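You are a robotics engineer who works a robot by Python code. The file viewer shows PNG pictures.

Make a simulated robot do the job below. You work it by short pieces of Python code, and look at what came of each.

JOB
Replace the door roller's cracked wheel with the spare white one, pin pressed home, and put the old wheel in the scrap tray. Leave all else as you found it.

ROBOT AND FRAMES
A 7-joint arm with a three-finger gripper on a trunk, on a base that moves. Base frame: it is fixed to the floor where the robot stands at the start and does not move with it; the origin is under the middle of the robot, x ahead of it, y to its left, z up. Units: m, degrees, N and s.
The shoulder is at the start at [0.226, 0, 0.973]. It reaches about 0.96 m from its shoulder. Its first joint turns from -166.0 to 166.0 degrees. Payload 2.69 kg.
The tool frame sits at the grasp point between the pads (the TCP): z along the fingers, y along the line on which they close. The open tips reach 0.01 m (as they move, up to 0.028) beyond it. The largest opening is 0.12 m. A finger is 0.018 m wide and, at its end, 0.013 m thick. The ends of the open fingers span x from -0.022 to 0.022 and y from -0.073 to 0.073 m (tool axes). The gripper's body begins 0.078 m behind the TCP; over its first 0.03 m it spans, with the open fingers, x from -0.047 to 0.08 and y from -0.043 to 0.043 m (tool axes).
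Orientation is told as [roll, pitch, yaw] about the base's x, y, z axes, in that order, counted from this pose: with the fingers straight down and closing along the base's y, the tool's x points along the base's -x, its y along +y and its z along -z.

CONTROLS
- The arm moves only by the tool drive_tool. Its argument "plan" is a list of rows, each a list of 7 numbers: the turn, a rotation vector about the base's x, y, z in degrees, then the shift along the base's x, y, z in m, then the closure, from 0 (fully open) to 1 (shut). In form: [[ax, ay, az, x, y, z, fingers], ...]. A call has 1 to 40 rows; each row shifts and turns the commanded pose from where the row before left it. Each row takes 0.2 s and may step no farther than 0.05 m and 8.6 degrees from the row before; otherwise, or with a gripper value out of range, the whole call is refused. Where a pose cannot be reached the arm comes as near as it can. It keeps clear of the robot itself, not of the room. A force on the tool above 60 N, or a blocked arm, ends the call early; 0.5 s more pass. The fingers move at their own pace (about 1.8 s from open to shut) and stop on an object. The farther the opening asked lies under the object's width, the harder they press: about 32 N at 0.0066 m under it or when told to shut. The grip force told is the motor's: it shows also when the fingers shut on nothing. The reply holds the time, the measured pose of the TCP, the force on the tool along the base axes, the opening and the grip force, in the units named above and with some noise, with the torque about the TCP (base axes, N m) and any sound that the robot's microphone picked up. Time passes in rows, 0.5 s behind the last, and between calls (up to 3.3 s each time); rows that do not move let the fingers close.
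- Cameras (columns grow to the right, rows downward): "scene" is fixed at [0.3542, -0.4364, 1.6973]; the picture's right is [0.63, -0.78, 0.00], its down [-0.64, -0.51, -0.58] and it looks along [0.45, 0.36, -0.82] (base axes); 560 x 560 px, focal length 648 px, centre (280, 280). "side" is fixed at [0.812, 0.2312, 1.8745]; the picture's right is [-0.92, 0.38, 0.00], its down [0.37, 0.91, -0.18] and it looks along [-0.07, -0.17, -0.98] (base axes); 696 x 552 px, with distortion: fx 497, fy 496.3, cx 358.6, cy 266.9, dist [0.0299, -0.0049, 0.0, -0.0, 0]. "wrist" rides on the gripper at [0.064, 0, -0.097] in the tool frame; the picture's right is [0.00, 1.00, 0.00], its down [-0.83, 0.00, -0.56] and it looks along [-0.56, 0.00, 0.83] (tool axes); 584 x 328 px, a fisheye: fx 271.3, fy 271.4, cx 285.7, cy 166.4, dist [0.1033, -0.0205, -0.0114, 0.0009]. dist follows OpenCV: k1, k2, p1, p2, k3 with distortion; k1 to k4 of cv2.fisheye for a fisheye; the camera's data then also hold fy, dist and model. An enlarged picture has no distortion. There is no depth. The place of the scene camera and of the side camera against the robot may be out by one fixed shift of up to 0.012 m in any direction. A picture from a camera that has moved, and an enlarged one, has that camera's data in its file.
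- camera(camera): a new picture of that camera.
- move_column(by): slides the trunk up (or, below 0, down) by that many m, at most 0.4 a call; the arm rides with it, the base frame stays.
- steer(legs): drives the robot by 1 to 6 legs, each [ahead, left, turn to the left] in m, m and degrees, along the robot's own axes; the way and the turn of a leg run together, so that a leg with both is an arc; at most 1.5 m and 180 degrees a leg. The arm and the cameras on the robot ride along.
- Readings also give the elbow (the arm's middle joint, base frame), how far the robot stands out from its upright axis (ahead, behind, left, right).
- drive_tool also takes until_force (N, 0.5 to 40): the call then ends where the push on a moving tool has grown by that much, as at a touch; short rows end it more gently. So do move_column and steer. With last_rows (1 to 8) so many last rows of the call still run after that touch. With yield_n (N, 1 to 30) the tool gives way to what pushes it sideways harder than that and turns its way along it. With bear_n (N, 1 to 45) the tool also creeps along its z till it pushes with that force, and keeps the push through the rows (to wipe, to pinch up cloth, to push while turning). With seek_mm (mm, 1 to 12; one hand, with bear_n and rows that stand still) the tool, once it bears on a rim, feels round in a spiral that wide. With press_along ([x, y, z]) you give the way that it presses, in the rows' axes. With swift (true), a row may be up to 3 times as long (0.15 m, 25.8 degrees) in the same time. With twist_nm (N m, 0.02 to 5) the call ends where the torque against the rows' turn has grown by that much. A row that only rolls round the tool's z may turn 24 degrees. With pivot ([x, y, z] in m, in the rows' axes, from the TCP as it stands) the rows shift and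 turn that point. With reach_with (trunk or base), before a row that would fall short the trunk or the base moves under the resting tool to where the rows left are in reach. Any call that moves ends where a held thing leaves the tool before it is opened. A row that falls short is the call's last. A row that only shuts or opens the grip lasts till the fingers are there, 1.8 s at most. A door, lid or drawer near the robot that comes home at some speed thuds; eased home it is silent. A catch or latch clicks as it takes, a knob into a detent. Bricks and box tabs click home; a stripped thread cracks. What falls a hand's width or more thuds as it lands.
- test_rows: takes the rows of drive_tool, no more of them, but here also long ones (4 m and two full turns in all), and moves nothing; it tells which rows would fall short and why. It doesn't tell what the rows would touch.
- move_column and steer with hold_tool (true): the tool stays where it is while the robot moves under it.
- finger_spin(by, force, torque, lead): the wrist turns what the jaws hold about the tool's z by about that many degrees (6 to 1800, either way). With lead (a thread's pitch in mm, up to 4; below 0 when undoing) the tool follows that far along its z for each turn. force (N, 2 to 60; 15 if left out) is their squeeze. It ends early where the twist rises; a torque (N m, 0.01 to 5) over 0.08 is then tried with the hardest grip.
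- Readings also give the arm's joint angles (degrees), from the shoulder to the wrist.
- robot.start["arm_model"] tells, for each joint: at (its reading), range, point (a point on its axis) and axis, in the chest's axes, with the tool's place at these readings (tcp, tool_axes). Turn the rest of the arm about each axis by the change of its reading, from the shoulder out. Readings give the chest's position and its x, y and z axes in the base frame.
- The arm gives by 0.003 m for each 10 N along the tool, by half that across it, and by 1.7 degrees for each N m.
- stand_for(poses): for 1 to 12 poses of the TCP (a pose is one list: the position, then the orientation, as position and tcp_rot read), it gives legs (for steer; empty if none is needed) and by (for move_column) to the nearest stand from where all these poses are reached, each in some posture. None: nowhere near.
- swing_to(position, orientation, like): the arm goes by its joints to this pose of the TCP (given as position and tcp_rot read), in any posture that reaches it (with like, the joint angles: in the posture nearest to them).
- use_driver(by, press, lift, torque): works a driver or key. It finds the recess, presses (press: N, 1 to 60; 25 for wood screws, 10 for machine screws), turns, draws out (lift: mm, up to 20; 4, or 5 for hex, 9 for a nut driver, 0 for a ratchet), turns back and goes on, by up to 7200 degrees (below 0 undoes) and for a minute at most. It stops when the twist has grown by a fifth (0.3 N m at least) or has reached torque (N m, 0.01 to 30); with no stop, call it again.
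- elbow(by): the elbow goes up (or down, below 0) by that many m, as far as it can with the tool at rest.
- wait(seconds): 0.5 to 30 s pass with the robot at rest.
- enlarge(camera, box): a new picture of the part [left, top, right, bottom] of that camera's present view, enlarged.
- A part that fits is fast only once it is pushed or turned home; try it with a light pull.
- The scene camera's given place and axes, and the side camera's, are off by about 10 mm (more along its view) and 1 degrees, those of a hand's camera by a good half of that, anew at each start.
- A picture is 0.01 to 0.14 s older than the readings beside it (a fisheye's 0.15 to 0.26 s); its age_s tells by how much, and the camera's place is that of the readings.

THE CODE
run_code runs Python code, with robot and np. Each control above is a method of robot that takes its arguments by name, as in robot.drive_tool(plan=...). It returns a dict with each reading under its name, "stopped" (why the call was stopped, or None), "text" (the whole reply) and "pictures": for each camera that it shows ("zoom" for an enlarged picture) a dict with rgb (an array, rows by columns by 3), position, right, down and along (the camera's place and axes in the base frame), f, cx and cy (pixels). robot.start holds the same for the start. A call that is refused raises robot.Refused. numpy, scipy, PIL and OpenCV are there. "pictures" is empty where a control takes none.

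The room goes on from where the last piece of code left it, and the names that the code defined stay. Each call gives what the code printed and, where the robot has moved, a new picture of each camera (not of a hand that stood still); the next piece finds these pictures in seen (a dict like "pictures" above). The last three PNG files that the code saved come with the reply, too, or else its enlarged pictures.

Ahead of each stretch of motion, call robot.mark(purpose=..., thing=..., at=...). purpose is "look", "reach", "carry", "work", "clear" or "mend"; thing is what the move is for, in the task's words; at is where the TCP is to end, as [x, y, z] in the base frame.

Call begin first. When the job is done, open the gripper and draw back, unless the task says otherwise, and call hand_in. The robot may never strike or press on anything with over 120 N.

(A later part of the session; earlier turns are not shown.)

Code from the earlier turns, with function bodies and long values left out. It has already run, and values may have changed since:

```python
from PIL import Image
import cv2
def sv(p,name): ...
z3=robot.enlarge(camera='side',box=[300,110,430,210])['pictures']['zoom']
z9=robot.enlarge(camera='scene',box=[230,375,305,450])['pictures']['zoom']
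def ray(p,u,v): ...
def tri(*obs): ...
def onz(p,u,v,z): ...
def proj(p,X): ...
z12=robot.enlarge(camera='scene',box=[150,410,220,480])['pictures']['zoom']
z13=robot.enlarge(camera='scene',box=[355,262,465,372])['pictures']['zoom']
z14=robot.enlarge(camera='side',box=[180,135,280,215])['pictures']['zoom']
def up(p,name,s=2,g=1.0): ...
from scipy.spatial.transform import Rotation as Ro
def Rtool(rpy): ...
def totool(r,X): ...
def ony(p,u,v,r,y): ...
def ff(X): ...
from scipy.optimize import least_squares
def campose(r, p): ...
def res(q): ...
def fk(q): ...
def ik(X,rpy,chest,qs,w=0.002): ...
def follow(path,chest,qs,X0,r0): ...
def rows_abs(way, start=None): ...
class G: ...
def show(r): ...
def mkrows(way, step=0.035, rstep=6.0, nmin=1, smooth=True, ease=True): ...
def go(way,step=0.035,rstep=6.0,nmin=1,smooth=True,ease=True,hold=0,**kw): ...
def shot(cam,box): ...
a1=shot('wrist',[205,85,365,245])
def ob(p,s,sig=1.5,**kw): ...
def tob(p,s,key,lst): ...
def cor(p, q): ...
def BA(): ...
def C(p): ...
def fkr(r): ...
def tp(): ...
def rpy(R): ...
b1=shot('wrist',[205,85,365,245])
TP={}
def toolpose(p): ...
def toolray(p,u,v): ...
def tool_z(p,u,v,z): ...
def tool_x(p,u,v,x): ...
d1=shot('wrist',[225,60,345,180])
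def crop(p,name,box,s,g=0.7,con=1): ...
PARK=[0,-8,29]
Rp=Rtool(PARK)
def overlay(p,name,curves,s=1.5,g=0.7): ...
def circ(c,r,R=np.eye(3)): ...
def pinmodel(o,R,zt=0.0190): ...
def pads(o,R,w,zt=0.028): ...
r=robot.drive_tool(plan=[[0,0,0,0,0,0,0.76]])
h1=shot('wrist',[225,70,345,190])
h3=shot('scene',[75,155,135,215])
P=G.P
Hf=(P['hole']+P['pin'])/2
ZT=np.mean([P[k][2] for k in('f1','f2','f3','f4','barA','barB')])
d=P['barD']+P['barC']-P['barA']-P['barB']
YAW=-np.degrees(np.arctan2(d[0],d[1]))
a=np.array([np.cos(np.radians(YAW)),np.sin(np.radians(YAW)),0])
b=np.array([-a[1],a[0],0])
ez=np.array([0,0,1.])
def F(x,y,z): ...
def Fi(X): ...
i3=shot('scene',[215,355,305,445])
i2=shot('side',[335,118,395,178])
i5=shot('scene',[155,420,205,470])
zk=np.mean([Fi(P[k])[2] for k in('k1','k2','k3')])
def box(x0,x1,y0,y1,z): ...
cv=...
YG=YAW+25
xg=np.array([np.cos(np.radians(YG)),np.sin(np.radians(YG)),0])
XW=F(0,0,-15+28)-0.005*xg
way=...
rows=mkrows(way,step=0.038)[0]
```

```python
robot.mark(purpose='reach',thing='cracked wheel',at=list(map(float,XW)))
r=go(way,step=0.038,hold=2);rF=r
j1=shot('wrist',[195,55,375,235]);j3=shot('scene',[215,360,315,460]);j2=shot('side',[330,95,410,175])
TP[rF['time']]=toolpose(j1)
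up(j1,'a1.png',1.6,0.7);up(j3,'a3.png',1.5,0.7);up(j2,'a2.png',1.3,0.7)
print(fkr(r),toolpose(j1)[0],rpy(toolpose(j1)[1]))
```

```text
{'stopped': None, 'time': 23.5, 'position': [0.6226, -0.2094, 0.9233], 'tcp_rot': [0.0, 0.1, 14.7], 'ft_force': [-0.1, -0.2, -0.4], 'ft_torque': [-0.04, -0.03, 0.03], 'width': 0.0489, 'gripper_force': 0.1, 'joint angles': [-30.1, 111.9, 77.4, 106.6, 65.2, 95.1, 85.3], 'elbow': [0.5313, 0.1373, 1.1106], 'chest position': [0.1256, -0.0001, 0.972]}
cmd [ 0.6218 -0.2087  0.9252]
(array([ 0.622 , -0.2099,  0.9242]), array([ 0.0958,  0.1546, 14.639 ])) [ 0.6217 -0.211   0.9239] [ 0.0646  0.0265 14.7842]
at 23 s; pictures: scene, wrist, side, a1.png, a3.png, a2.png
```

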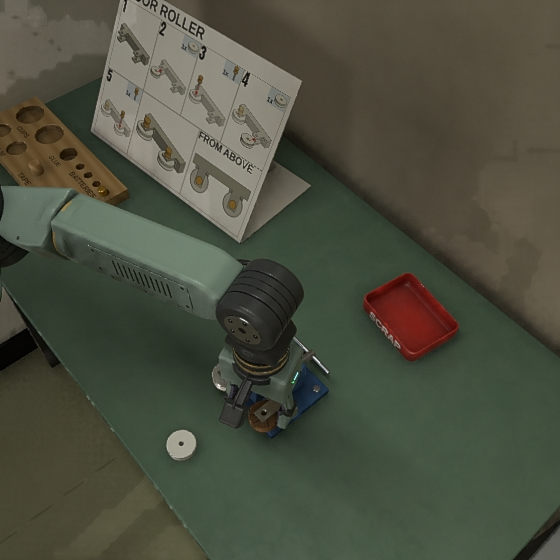

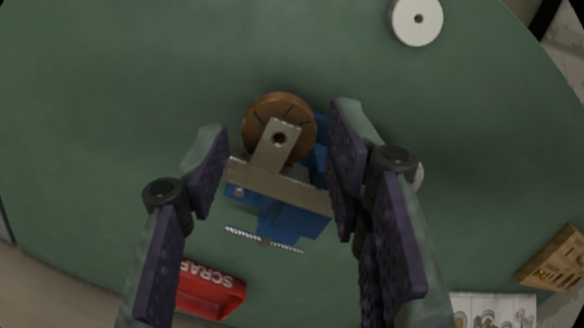

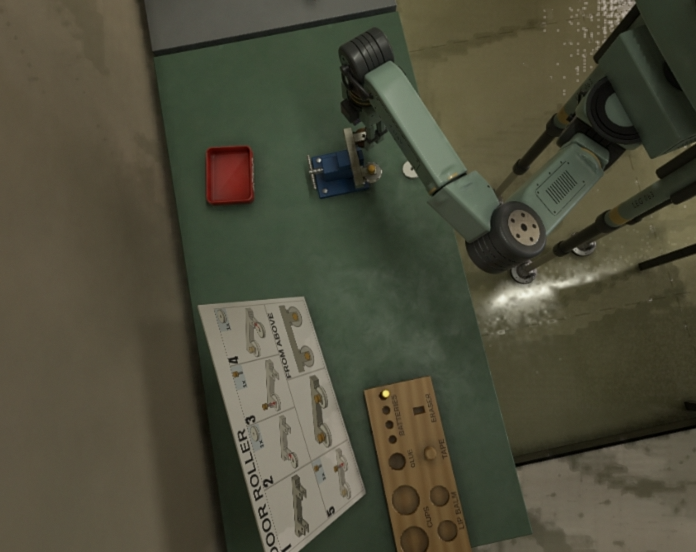

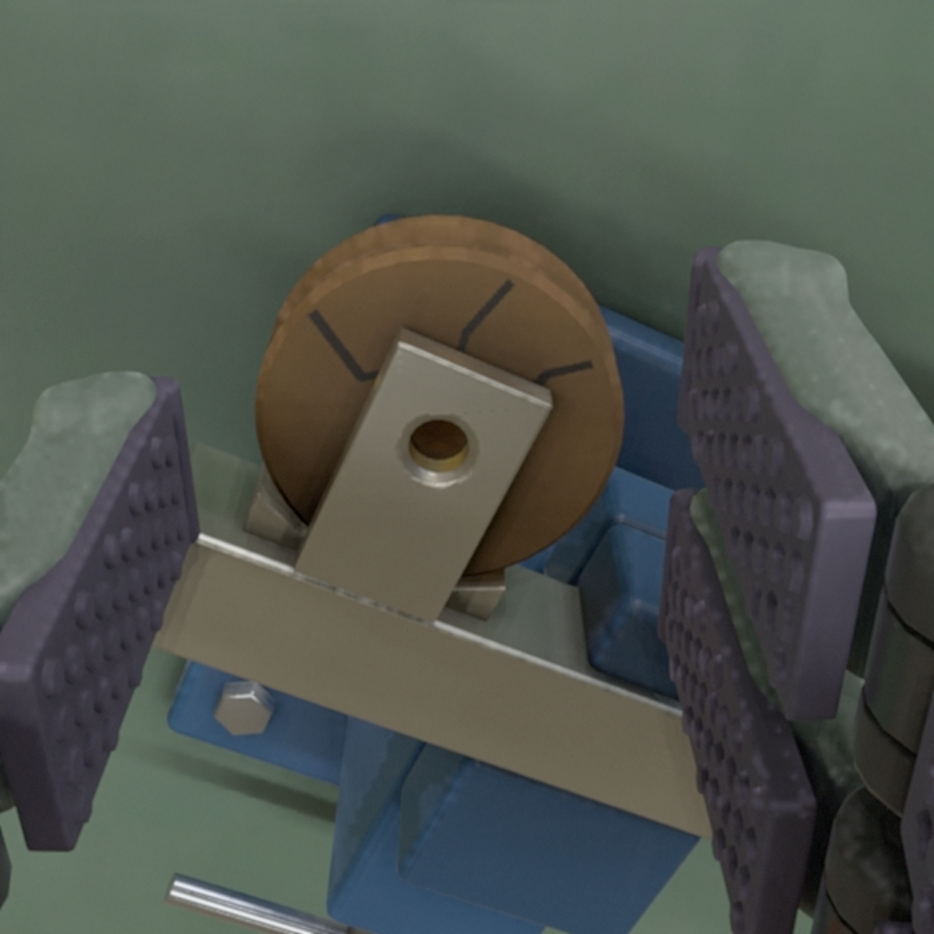

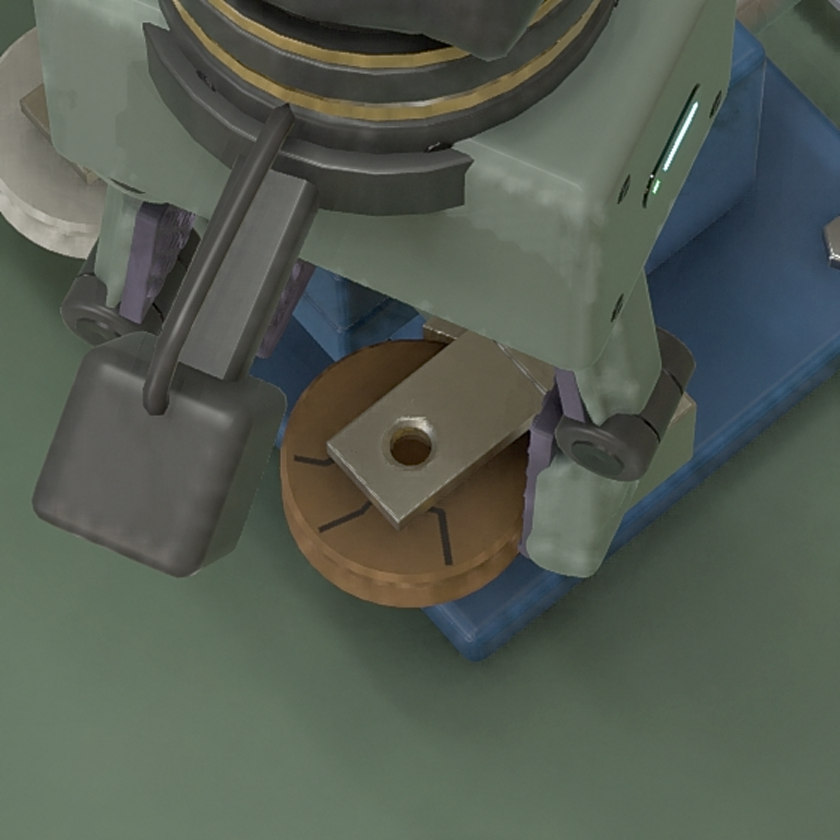

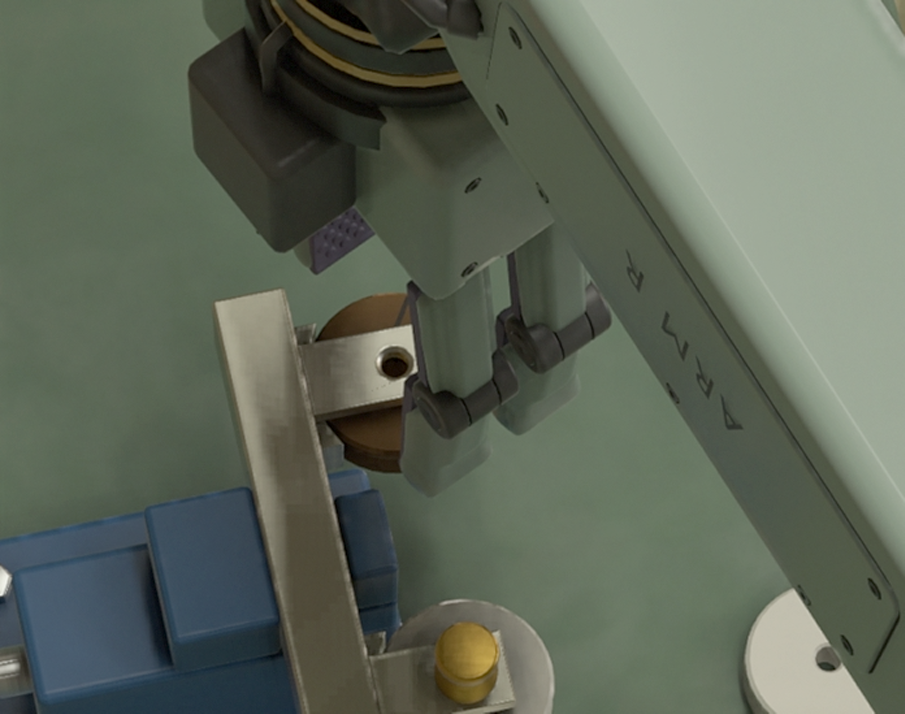

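```python
j4=shot('wrist',[380,0,452,56]);up(j4,'a2.png',1.3,0.8)
def pnp(obs,rs=0.002):
    # obs: (pic,scale,{name or tuple:(u,v)}); gives the true tool pose against the fitted world
    p0=obs[0][0];o0,R0_=toolpose(p0)
    def cam(p,x):
        c=C(p);Q=Ro.from_rotvec(x[3:]).as_matrix();d=dict(c)
        d.update(position=o0+x[:3]+Q@(c['position']-o0),right=Q@c['right'],down=Q@c['down'],along=Q@c['along']);return d
    def f(x):
        o=[]
        for p,s,D in obs:
            for n,uv in D.items(): o+=list((proj(cam(p,x),G.P[n] if isinstance(n,str) else np.array(n))[0]-np.array(uv)/s)/1.2)
        return np.r_[o,x[:3]/0.003,x[3:]/rs]
    s_=least_squares(f,np.zeros(6),x_scale=0.001);x=s_.x
    print('pnp shift',x[:3]*1000,np.degrees(x[3:]),'sig',np.sqrt(np.diag(np.linalg.inv(s_.jac.T@s_.jac)))[:3]*1000,'res',np.round(s_.fun[:-6],1))
    G.cam=lambda p: cam(p,x)
    return o0+x[:3],Ro.from_rotvec(x[3:]).as_matrix()@R0_
DJ=dict(hole=(439,450),f1=(398,343),f2=(552,406),f3=(297,570),f4=(437,619),k1=(313,314),k2=(511,283),k3=(591,365),bolt=(244,709))
o,R=pnp([(j1,1.6,DJ)]);print(o,rpy(R),'to go',XW-o)
```

```text
pnp shift [0.4904 2.0789 0.0976] [ 0.0152 -0.0435 -0.0371] sig [0.2748 0.1244 0.5617] res [ 0.2  0.6  1.   0.5 -0.8  0.1 -0.4 -1.2 -0.8 -0.1 -0.2 -0.1  0.4 -0.1
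  0.3 -0.1  0.1  0.8]
[ 0.6222 -0.2089  0.924 ] [ 0.0682 -0.0194 14.747 ] to go [-0.0004  0.0002 -0.0259]
at 23 s; pictures: a2.png
```

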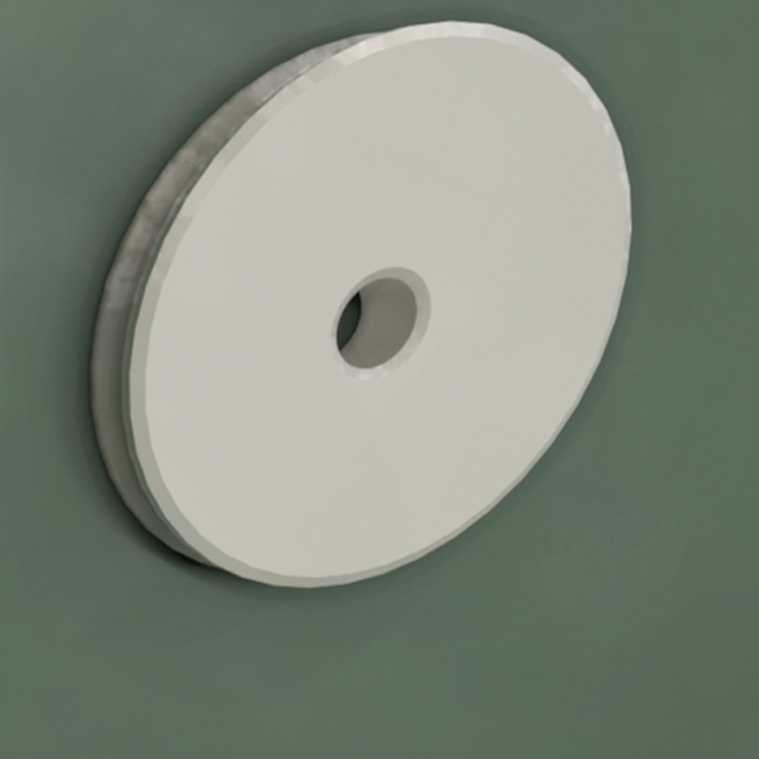

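```python
cj=G.cam(j4)
ob(i5,1,spare=tuple(proj(i5,onz(z12,251,267,0.81))[0]))
X,e=tri((cj,381/1.3,323/1.3),(C(z12),251,267),(C(z3),600,320));print(X,e,G.P['spare'])
SP=X
def overlayc(c,name,curves,s=1.5,g=0.7):
    im=(np.clip(c['rgb']/255.,0,1)**g*255).astype(np.uint8);im=cv2.resize(im,None,fx=s,fy=s,interpolation=cv2.INTER_CUBIC)
    for X,col in curves:
        uv=proj(c,np.array(X))*s
        cv2.polylines(im,[np.round(uv*16).astype(np.int32)],False,col,1,cv2.LINE_AA,4)
    Image.fromarray(im).save(name)
S1=onz(cj,381/1.3,323/1.3,SP[2])
def wheel(c,th=0.012,Rw=0.0207): return [(circ(c,Rw-0.0008),(255,0,0)),(circ(c-[0,0,0.0008],Rw),(255,0,0)),(circ(c-[0,0,th-0.0008],Rw),(0,0,255)),(circ(c,0.004),(255,0,0)),(circ(c-[0,0,th-0.0008],0.0032),(0,0,255))]
overlayc(cj,'a2.png',wheel(S1),1.5,0.8)
overlayc(G.cam(j1),'a1.png',wheel(F(0,0,-4.5)),1.6)
overlayc(C(i5),'a3.png',wheel(onz(C(z12),251,267,SP[2])),1.5)
```

```text
[ 0.5412 -0.1255  0.8115] [0.0001, 0.0002, 0.0] [ 0.5412 -0.1254  0.8117]
at 23 s; pictures: a2.png, a1.png, a3.png
```

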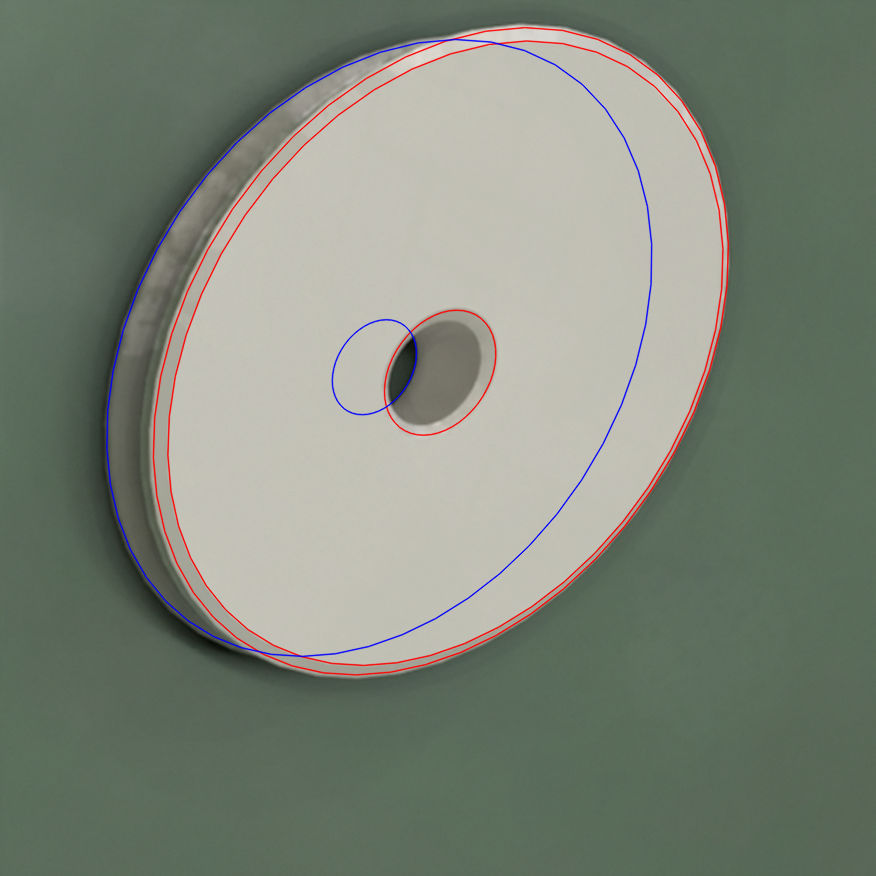

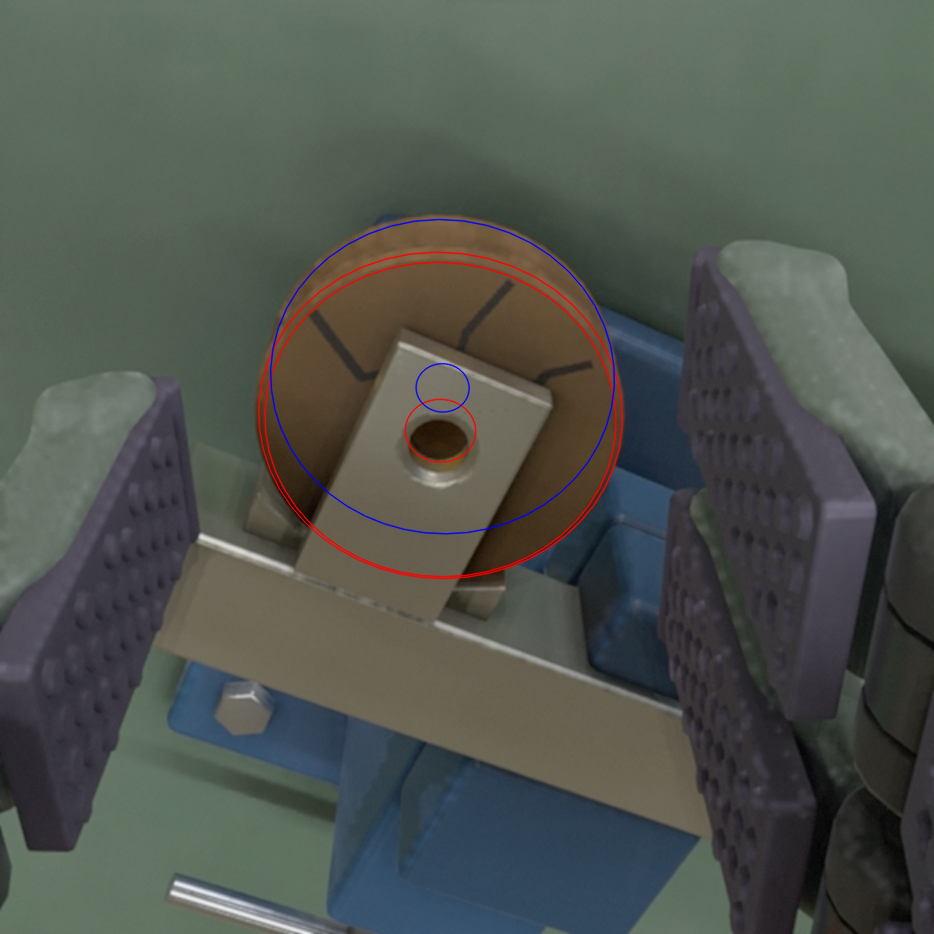

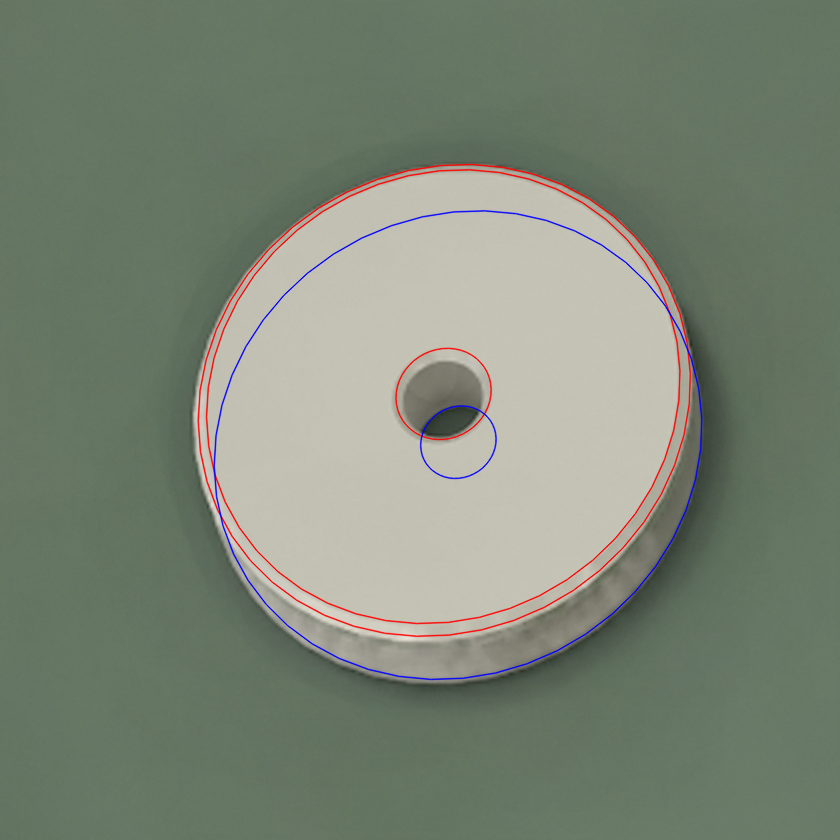

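```python
X=G.X+(XW-o)
r=go([(X,None,None)],step=0.008,until_force=6)
if not r['stopped']:
    G.X=X
    r=robot.drive_tool(plan=[[0,0,0,0,0,0,0.69],[0,0,0,0,0,0,0.69],[0,0,0,0,0,0,0.69]]);G.c=0.69;G.r=r;show(r)
rG=r;XG=G.X.copy()
k1=shot('wrist',[195,55,375,235]);k3=shot('scene',[215,365,315,465])
TP[rG['time']]=toolpose(k1)
up(k1,'a1.png',1.6,0.7);up(k3,'a3.png',1.5,0.7)
print(fkr(r),toolpose(k1)[0],rpy(toolpose(k1)[1]))
```

```text
{'stopped': None, 'time': 25.1, 'position': [0.623, -0.2083, 0.8977], 'tcp_rot': [-0.1, 0.1, 14.7], 'ft_force': [0.2, 0.9, 0.5], 'ft_torque': [0.01, 0.03, 0.03], 'width': 0.0489, 'gripper_force': 0.0, 'joint angles': [-30.3, 110.1, 79.6, 108.7, 67.5, 93.0, 84.6], 'elbow': [0.533, 0.1377, 1.1002], 'chest position': [0.1257, -0.0001, 0.9719]}
cmd [ 0.623  -0.2083  0.8977]
{'stopped': None, 'time': 26.3, 'position': [0.623, -0.2083, 0.8975], 'tcp_rot': [0.0, 0.1, 14.7], 'ft_force': [-0.3, 0.1, -0.3], 'ft_torque': [-0.02, 0.02, 0.0], 'width': 0.0417, 'gripper_force': 18.8, 'joint angles': [-30.3, 110.1, 79.6, 108.7, 67.5, 92.9, 84.6], 'elbow': [0.533, 0.1377, 1.1002], 'chest position': [0.1257, -0.0001, 0.9719]}
(array([ 0.6221, -0.2097,  0.8978]), array([ 0.0222,  0.1418, 14.5702])) [ 0.6224 -0.2107  0.8987] [ 0.1185 -0.025  14.7692]
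at 26 s; pictures: scene, wrist, side, a1.png, a3.png
```

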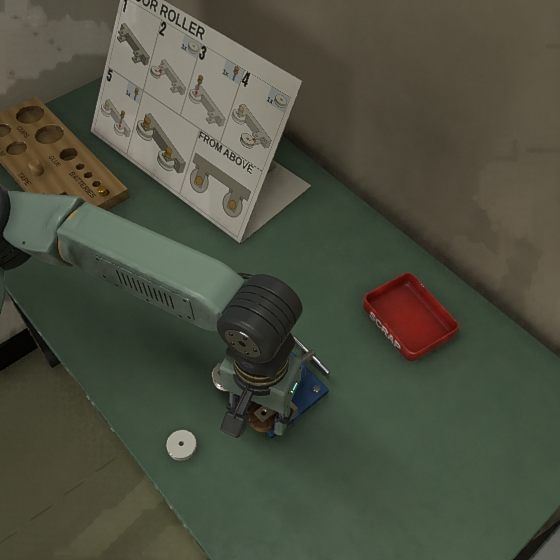

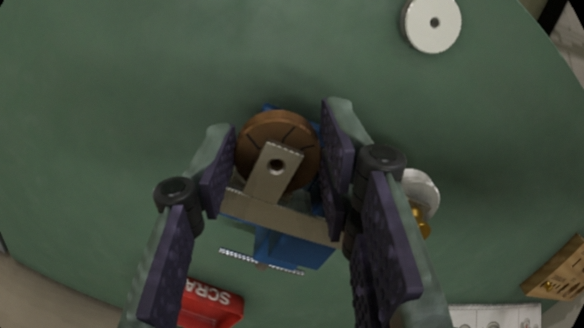

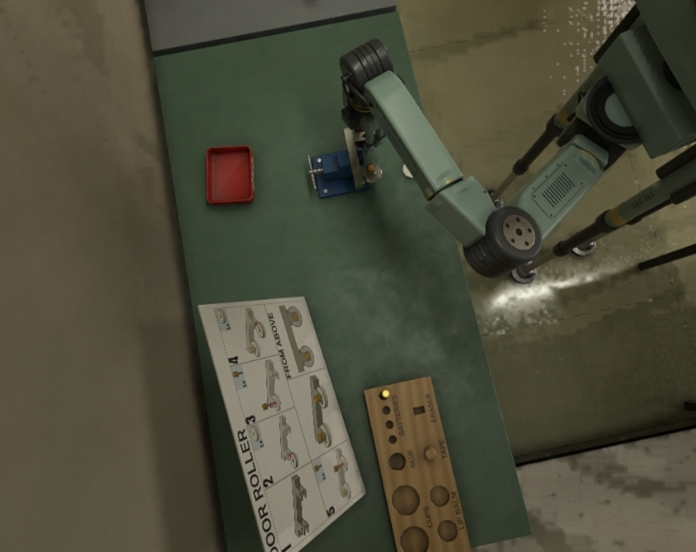

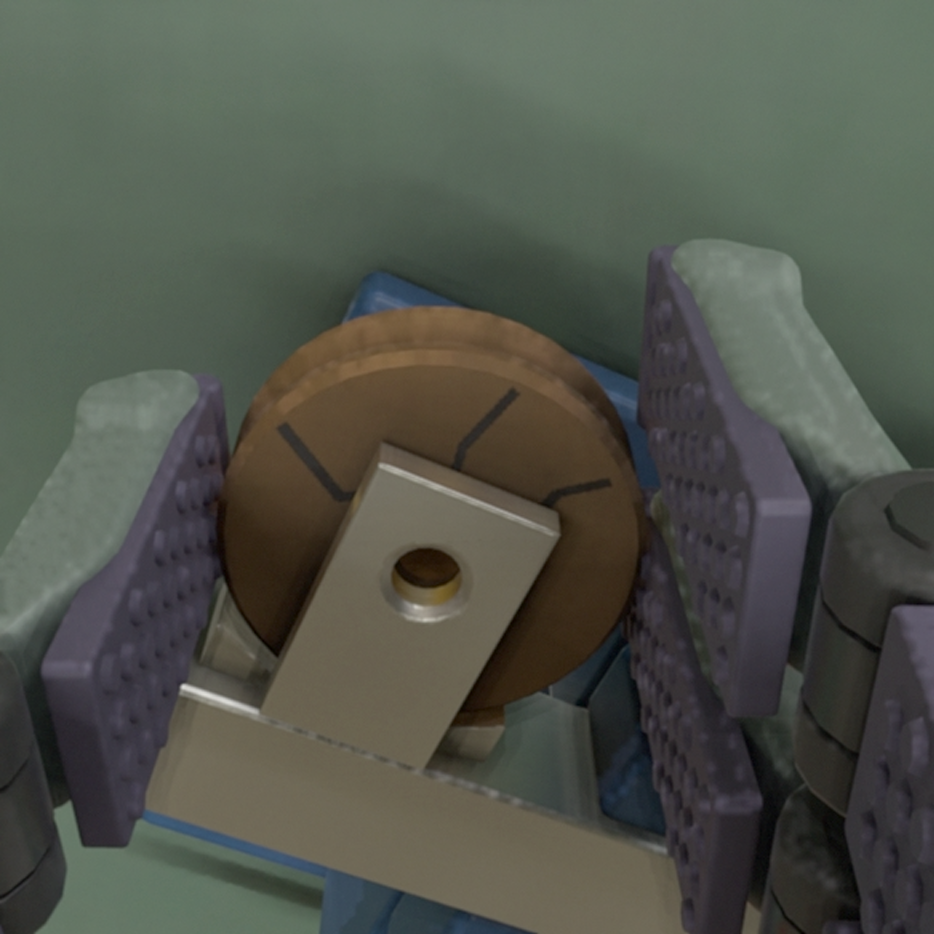

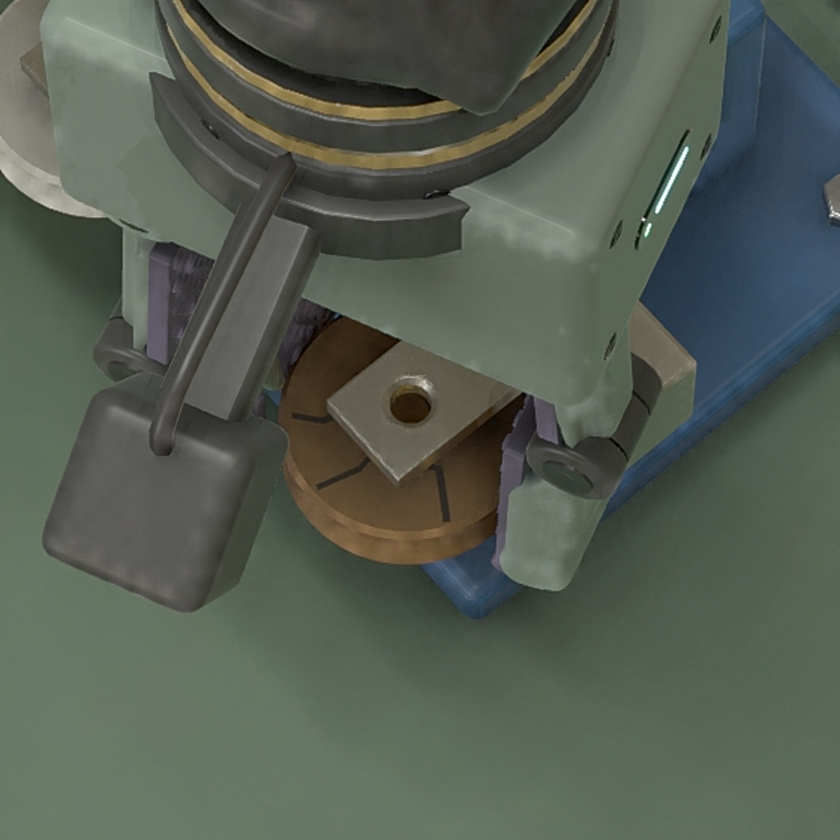

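```python
DK=dict(hole=(427,583),f1=(378,461),f2=(560,536),f3=(260,712),f4=(422,769),barA=(180,690),barB=(145,810))
oG,RG_=pnp([(k1,1.6,DK)]);print(oG,rpy(RG_),Fi(oG))
robot.mark(purpose='work',thing='cracked wheel',at=list(map(float,G.X-0.037*a)))
r=go([(G.X-0.037*a,None,None)],step=0.008,until_force=8);rH=r
l1=shot('wrist',[195,85,375,265]);l3=shot('scene',[205,365,305,465]);l2=shot('side',[335,105,405,175])
TP[rH['time']]=toolpose(l1)
up(l1,'a1.png',1.6,0.7);up(l3,'a3.png',1.5,0.7);up(l2,'a2.png',1.3,0.7)
print(fkr(r),toolpose(l1)[0],rpy(toolpose(l1)[1]))
```

```text
pnp shift [-8.3789 -0.1753  9.9159] [ 0.275   0.5255 -1.1707] sig [0.3419 0.1066 0.4727] res [  4.9   6.3   7.3  14.6  -3.6   5.6  14.8   0.5   7.6  -4.7 -14.1  -9.2
 -18.1 -16.3]
[ 0.614  -0.2109  0.9086] [ 0.5138  0.417  13.5998] [-11.8  -5.7  23.4]
{'stopped': None, 'time': 28.3, 'position': [0.5863, -0.2023, 0.8985], 'tcp_rot': [-0.1, 0.0, 14.7], 'ft_force': [-1.2, -0.4, 0.5], 'ft_torque': [0.02, -0.01, 0.0], 'width': 0.0417, 'gripper_force': 17.9, 'joint angles': [-32.9, 110.7, 77.1, 115.4, 65.8, 92.1, 80.0], 'elbow': [0.5242, 0.1529, 1.1055], 'chest position': [0.1257, -0.0001, 0.9719]}
cmd [ 0.5863 -0.2023  0.8985]
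(array([ 0.586 , -0.203 ,  0.8989]), array([-0.0161,  0.0496, 14.6749])) [ 0.5862 -0.2042  0.8994] [ 0.0567 -0.0472 14.8179]
at 28 s; pictures: scene, wrist, side, a1.png, a3.png, a2.png
```

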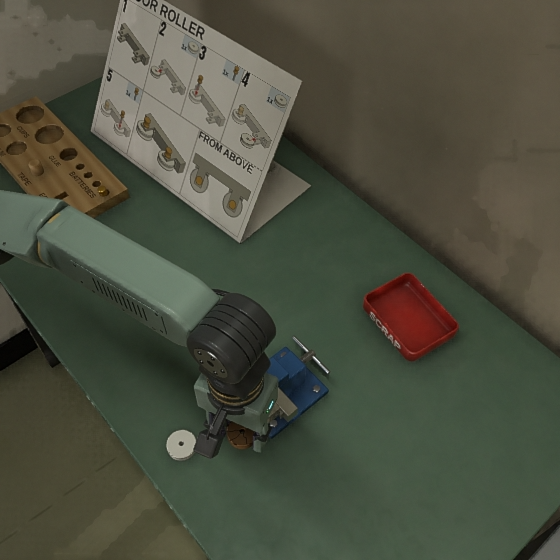

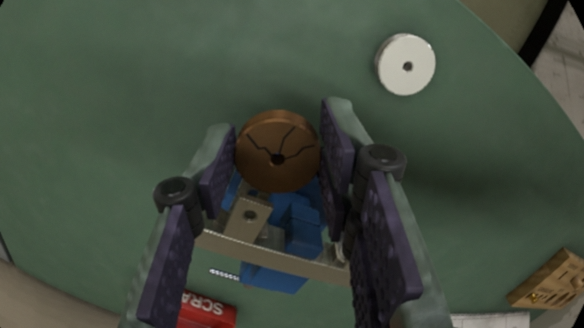

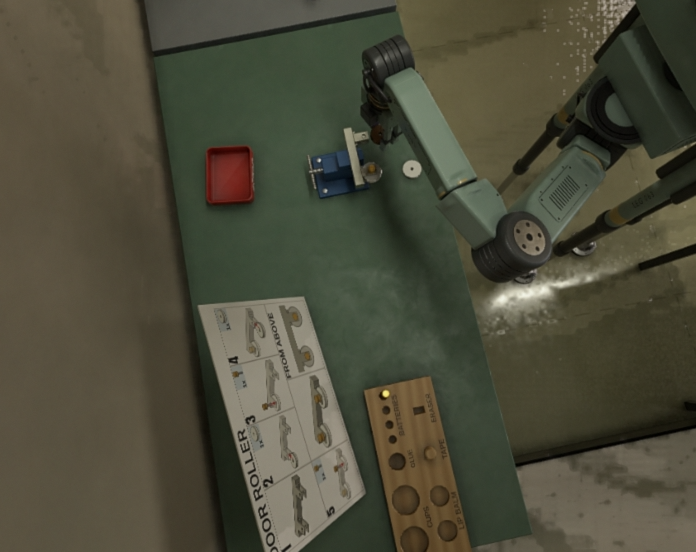

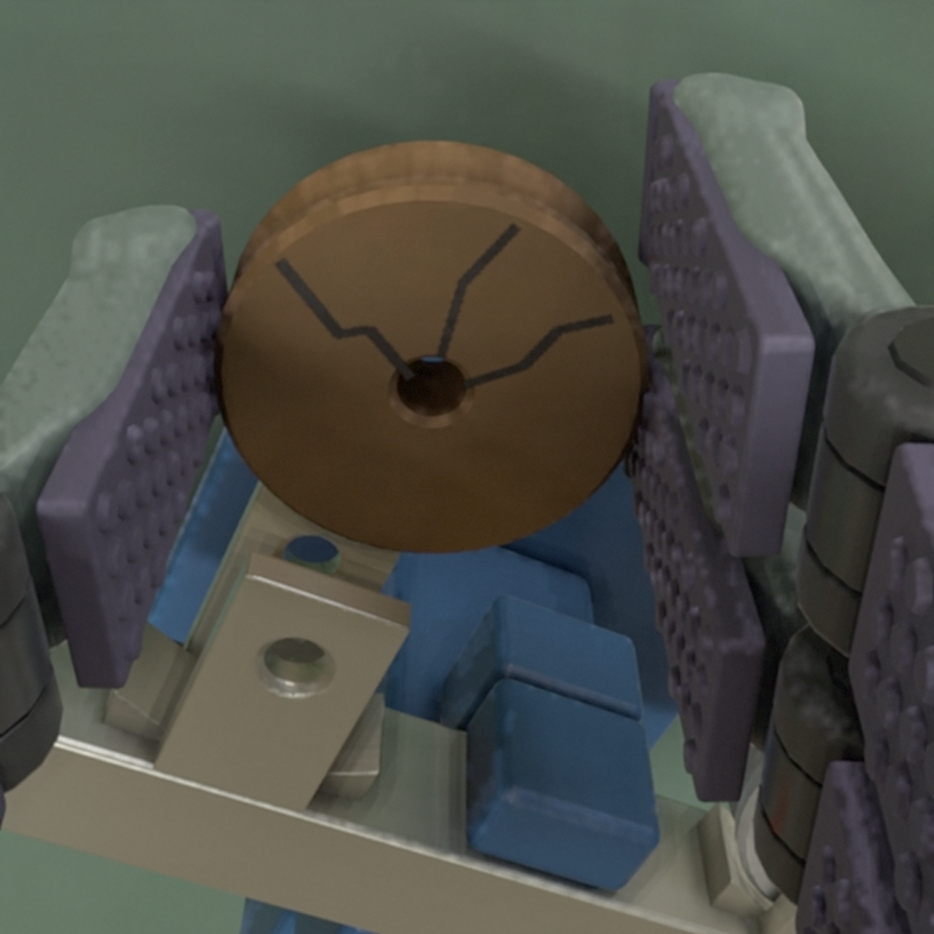

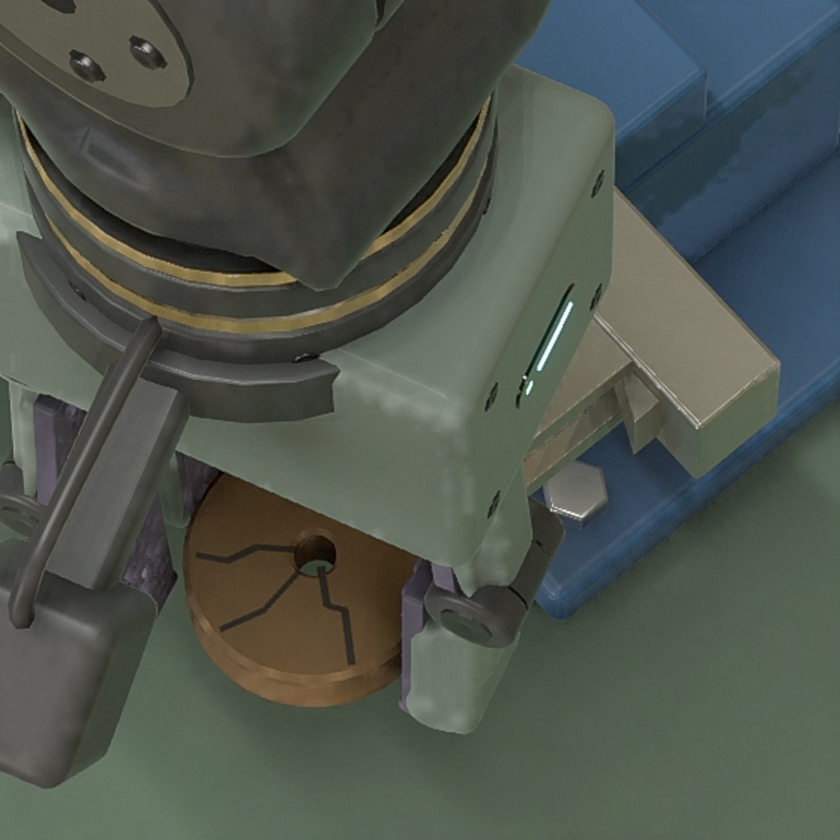

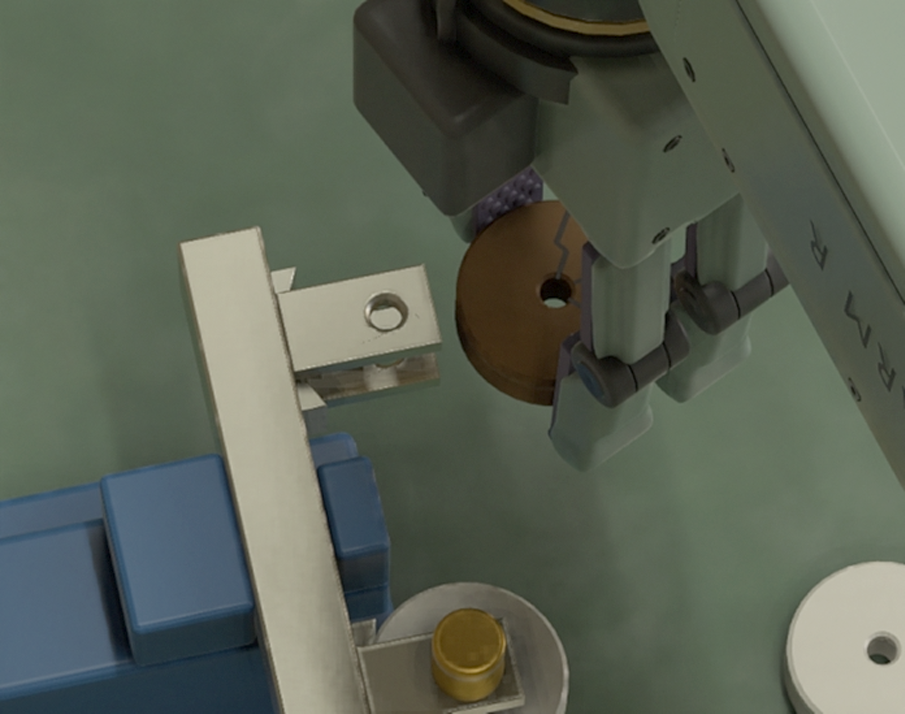

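```python
DK=dict(hole=(427,583),f1=(378,461),f2=(560,536),f3=(260,712),f4=(422,769),barA=(180,690))
oG,RG_=pnp([(k1,1.6,DK)]);print(oG,rpy(RG_),Fi(oG));ck=G.cam(k1)
DL=dict(hole=(296,667),f1=(247,574),f2=(409,628),f3=(155,767),f4=(305,810),barA=(57,740))
oH,RH=pnp([(l1,1.6,DL)]);print(oH,rpy(RH),Fi(oH));cl=G.cam(l1)
plate=[(box(-9.9,21.5,-8.9,8.9,0),(0,255,0)),(box(-9.9,21.5,-8.9,8.9,-4),(0,255,0)),(box(-9.9,21.5,-8.9,8.9,-17.3),(0,255,255)),(circ(F(0,0,-17.3),0.004),(0,255,255)),(circ(F(0,0,0),0.0044),(0,255,0))]
overlayc(ck,'a1.png',plate+wheel(F(0,0,-5.2),Rw=0.021),1.6);overlayc(cl,'a2.png',plate,1.6);overlayc(C(l2),'a3.png',plate,1.5)
TC=[tri((C(z13),*u),(C(z14),*v))[0] for u,v in [((272,60),(198,447)),((523,322),(198,95)),((295,463),(478,81)),((55,182),(488,436))]]
print(np.array(TC),np.mean(TC,0))
```

```text
pnp shift [-6.1861  0.5769  7.238 ] [ 0.0834  0.2829 -0.4576] sig [0.3799 0.1085 0.5401] res [  3.1   3.8   5.6  10.3  -3.4   3.3  10.3  -1.4   4.6  -5.1 -20.2 -12.6]
[ 0.6162 -0.2101  0.9059] [ 0.2702  0.2278 14.3119] [-9.8 -4.5 20.8]
pnp shift [-4.167   1.328   3.8826] [ 0.0529  0.1634 -0.2196] sig [0.6215 0.1378 0.6182] res [ 1.5  2.   3.2  5.  -1.5  1.9  5.6 -1.1  1.  -2.6 -9.9 -6. ]
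[ 0.5821 -0.2029  0.9033] [ 0.1494  0.0974 14.5984] [-44.7  -3.5  18.1]
[[ 0.9875 -0.2199  0.8277]
 [ 0.9493 -0.3334  0.8304]
 [ 0.8635 -0.3048  0.8286]
 [ 0.9022 -0.1907  0.826 ]] [ 0.9256 -0.2622  0.8282]
at 28 s; pictures: a1.png, a2.png, a3.png
```

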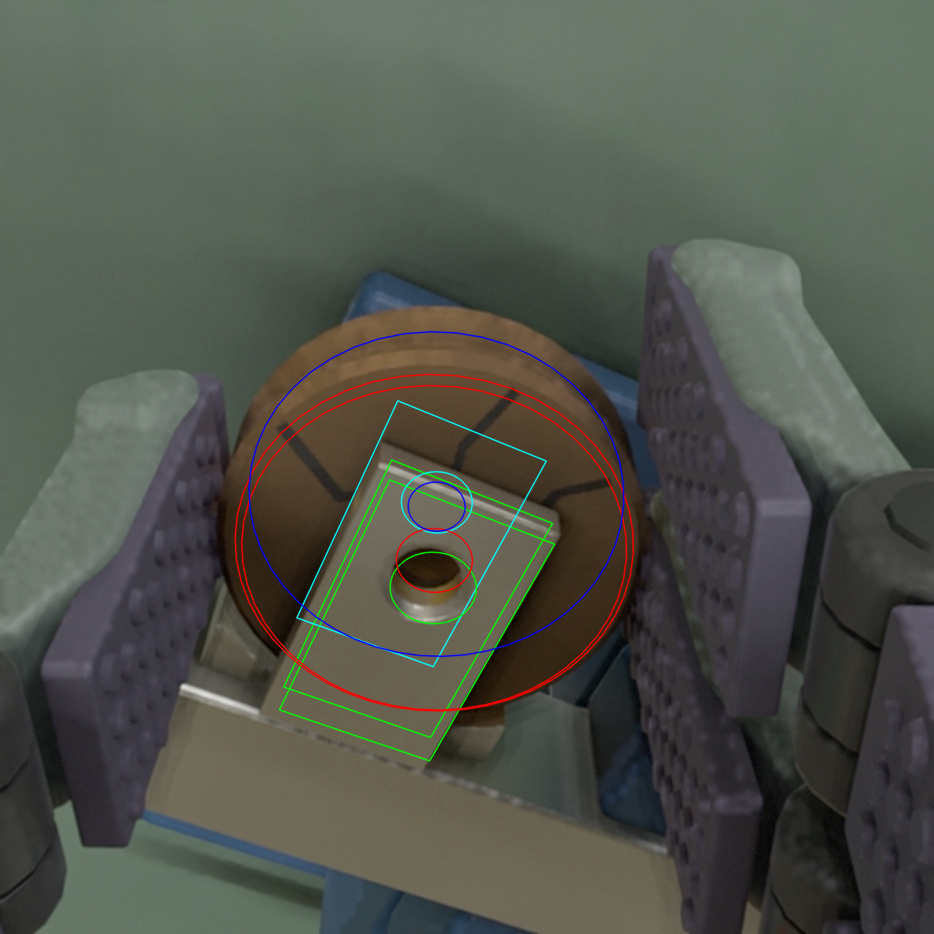

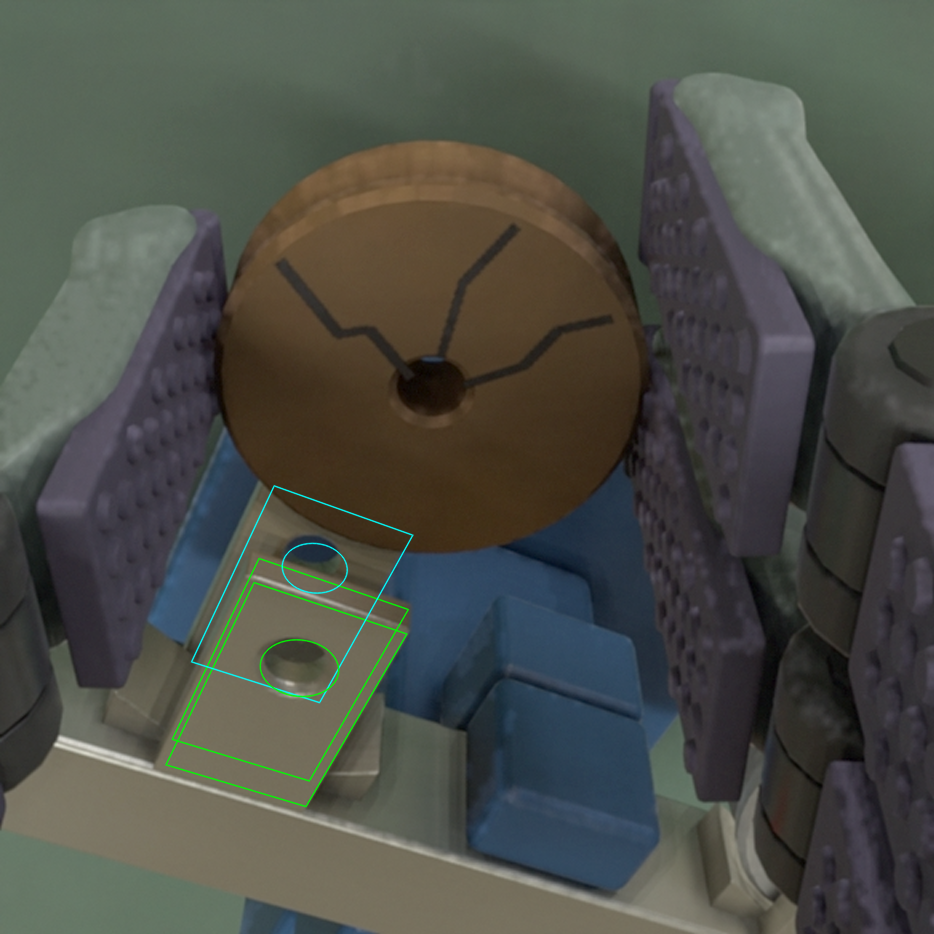

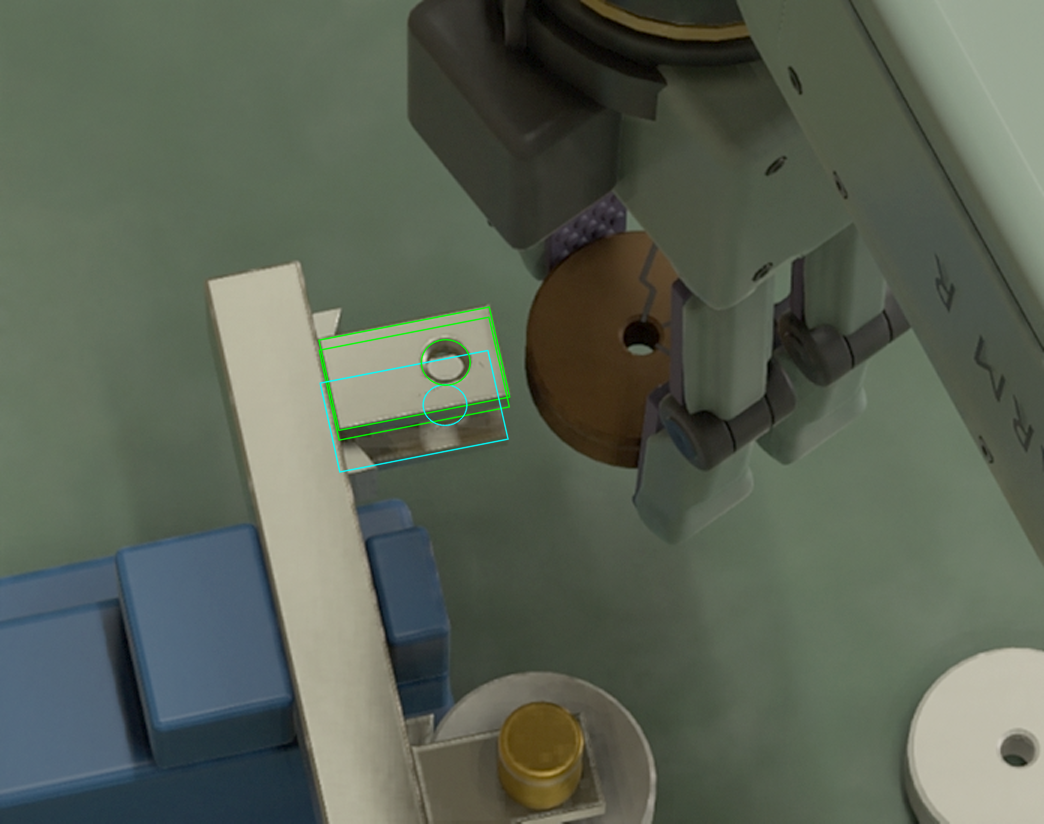

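```python
DK.pop('barA');DL.pop('barA')
oG,RG_=pnp([(k1,1.6,DK)]);print(oG,rpy(RG_),Fi(oG));ck=G.cam(k1)
oH,RH=pnp([(l1,1.6,DL)]);print(oH,rpy(RH),Fi(oH));cl=G.cam(l1)
print('wheel hole in tool',tool_z(l1,432/1.6,391/1.6,0.018))
overlayc(cl,'a2.png',plate+wheel(oH+RH@tool_z(l1,432/1.6,391/1.6,0.018),Rw=0.021),1.6)
TRC=np.mean(TC,0);tx=np.array([np.cos(np.radians(-18.6)),np.sin(np.radians(-18.6)),0])
for tilt in (0,4,7,10):
  for yw in (-18.6,-5):
    Rt=Rtool([0,-tilt,yw]);W=TRC-0.010*tx;W[2]=0.803+0.001+0.021*np.sin(np.radians(tilt))
    XT=W-Rt@[-0.005,0,0.030]
    way=[([0.60,-0.215,0.94],[0,0,11],None),([0.76,-0.24,0.945],[0,-tilt*.7,-5],None),(XT+[-0.008,0.002,0.05],[0,-tilt,yw],None),(XT,None,None)]
    rows=mkrows(way,step=0.036)[0];print(tilt,yw,XT,len(rows),robot.test_rows(plan=rows)['text'])
```

```text
pnp shift [ 0.6003  2.5236 -2.2753] [-0.0234  0.0041  0.0306] sig [0.404  0.1102 0.5887] res [-0.1  0.7  0.4  1.1 -0.2 -1.6 -0.7  0.3  0.6 -0.6]
[ 0.623  -0.2082  0.8964] [ 0.0969 -0.0151 14.7998] [-3.5 -1.4 11.2]
pnp shift [ 1.9592  1.9954 -2.0566] [-0.0062  0.0123 -0.0104] sig [0.7238 0.1319 0.7252] res [-0.1  0.5  0.3  0.6  0.3 -0.6  0.1 -0.2 -0.6 -0.4]
[ 0.5882 -0.2022  0.8973] [ 0.0539 -0.0337 14.8075] [-38.8  -1.8  12.2]
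wheel hole in tool [-0.005   0.0001  0.018 ]
0 -18.6 [ 0.9114 -0.2574  0.834 ] 15 would fall short: row 12, 13 (row 12: the arm is stretched; short by 0.018 m and 2.0 degrees; no clear posture reaches the last pose from here; it does with the base 0.1 m ahead and 0.0 to the left; it does with the tool turned by [13.0, -27.0, 0.0] degrees about the base axes; with reach_with the robot looks for a place from which the rows are in reach)
0 -5 [ 0.9111 -0.2586  0.834 ] 15 would fall short: row 12, 13 (row 12: the arm is stretched; short by 0.018 m and 0.0 degrees; no clear posture reaches the last pose from here; it does with the base 0.1 m ahead and 0.0 to the left; it does with the tool turned by [-3.0, -30.0, 0.0] degrees about the base axes; with reach_with the robot looks for a place from which the rows are in reach)
4 -18.6 [ 0.9094 -0.2568  0.835 ] 15 every row is in reach
4 -5 [ 0.9091 -0.2584  0.835 ] 15 every row is in reach
7 -18.6 [ 0.908  -0.2563  0.8357] 15 every row is in reach
7 -5 [ 0.9075 -0.2583  0.8357] 15 every row is in reach
10 -18.6 [ 0.9065 -0.2558  0.8363] 15 every row is in reach
10 -5 [ 0.906  -0.2581  0.8363] 15 every row is in reach
at 28 s; pictures: scene, wrist, side, a2.png
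```

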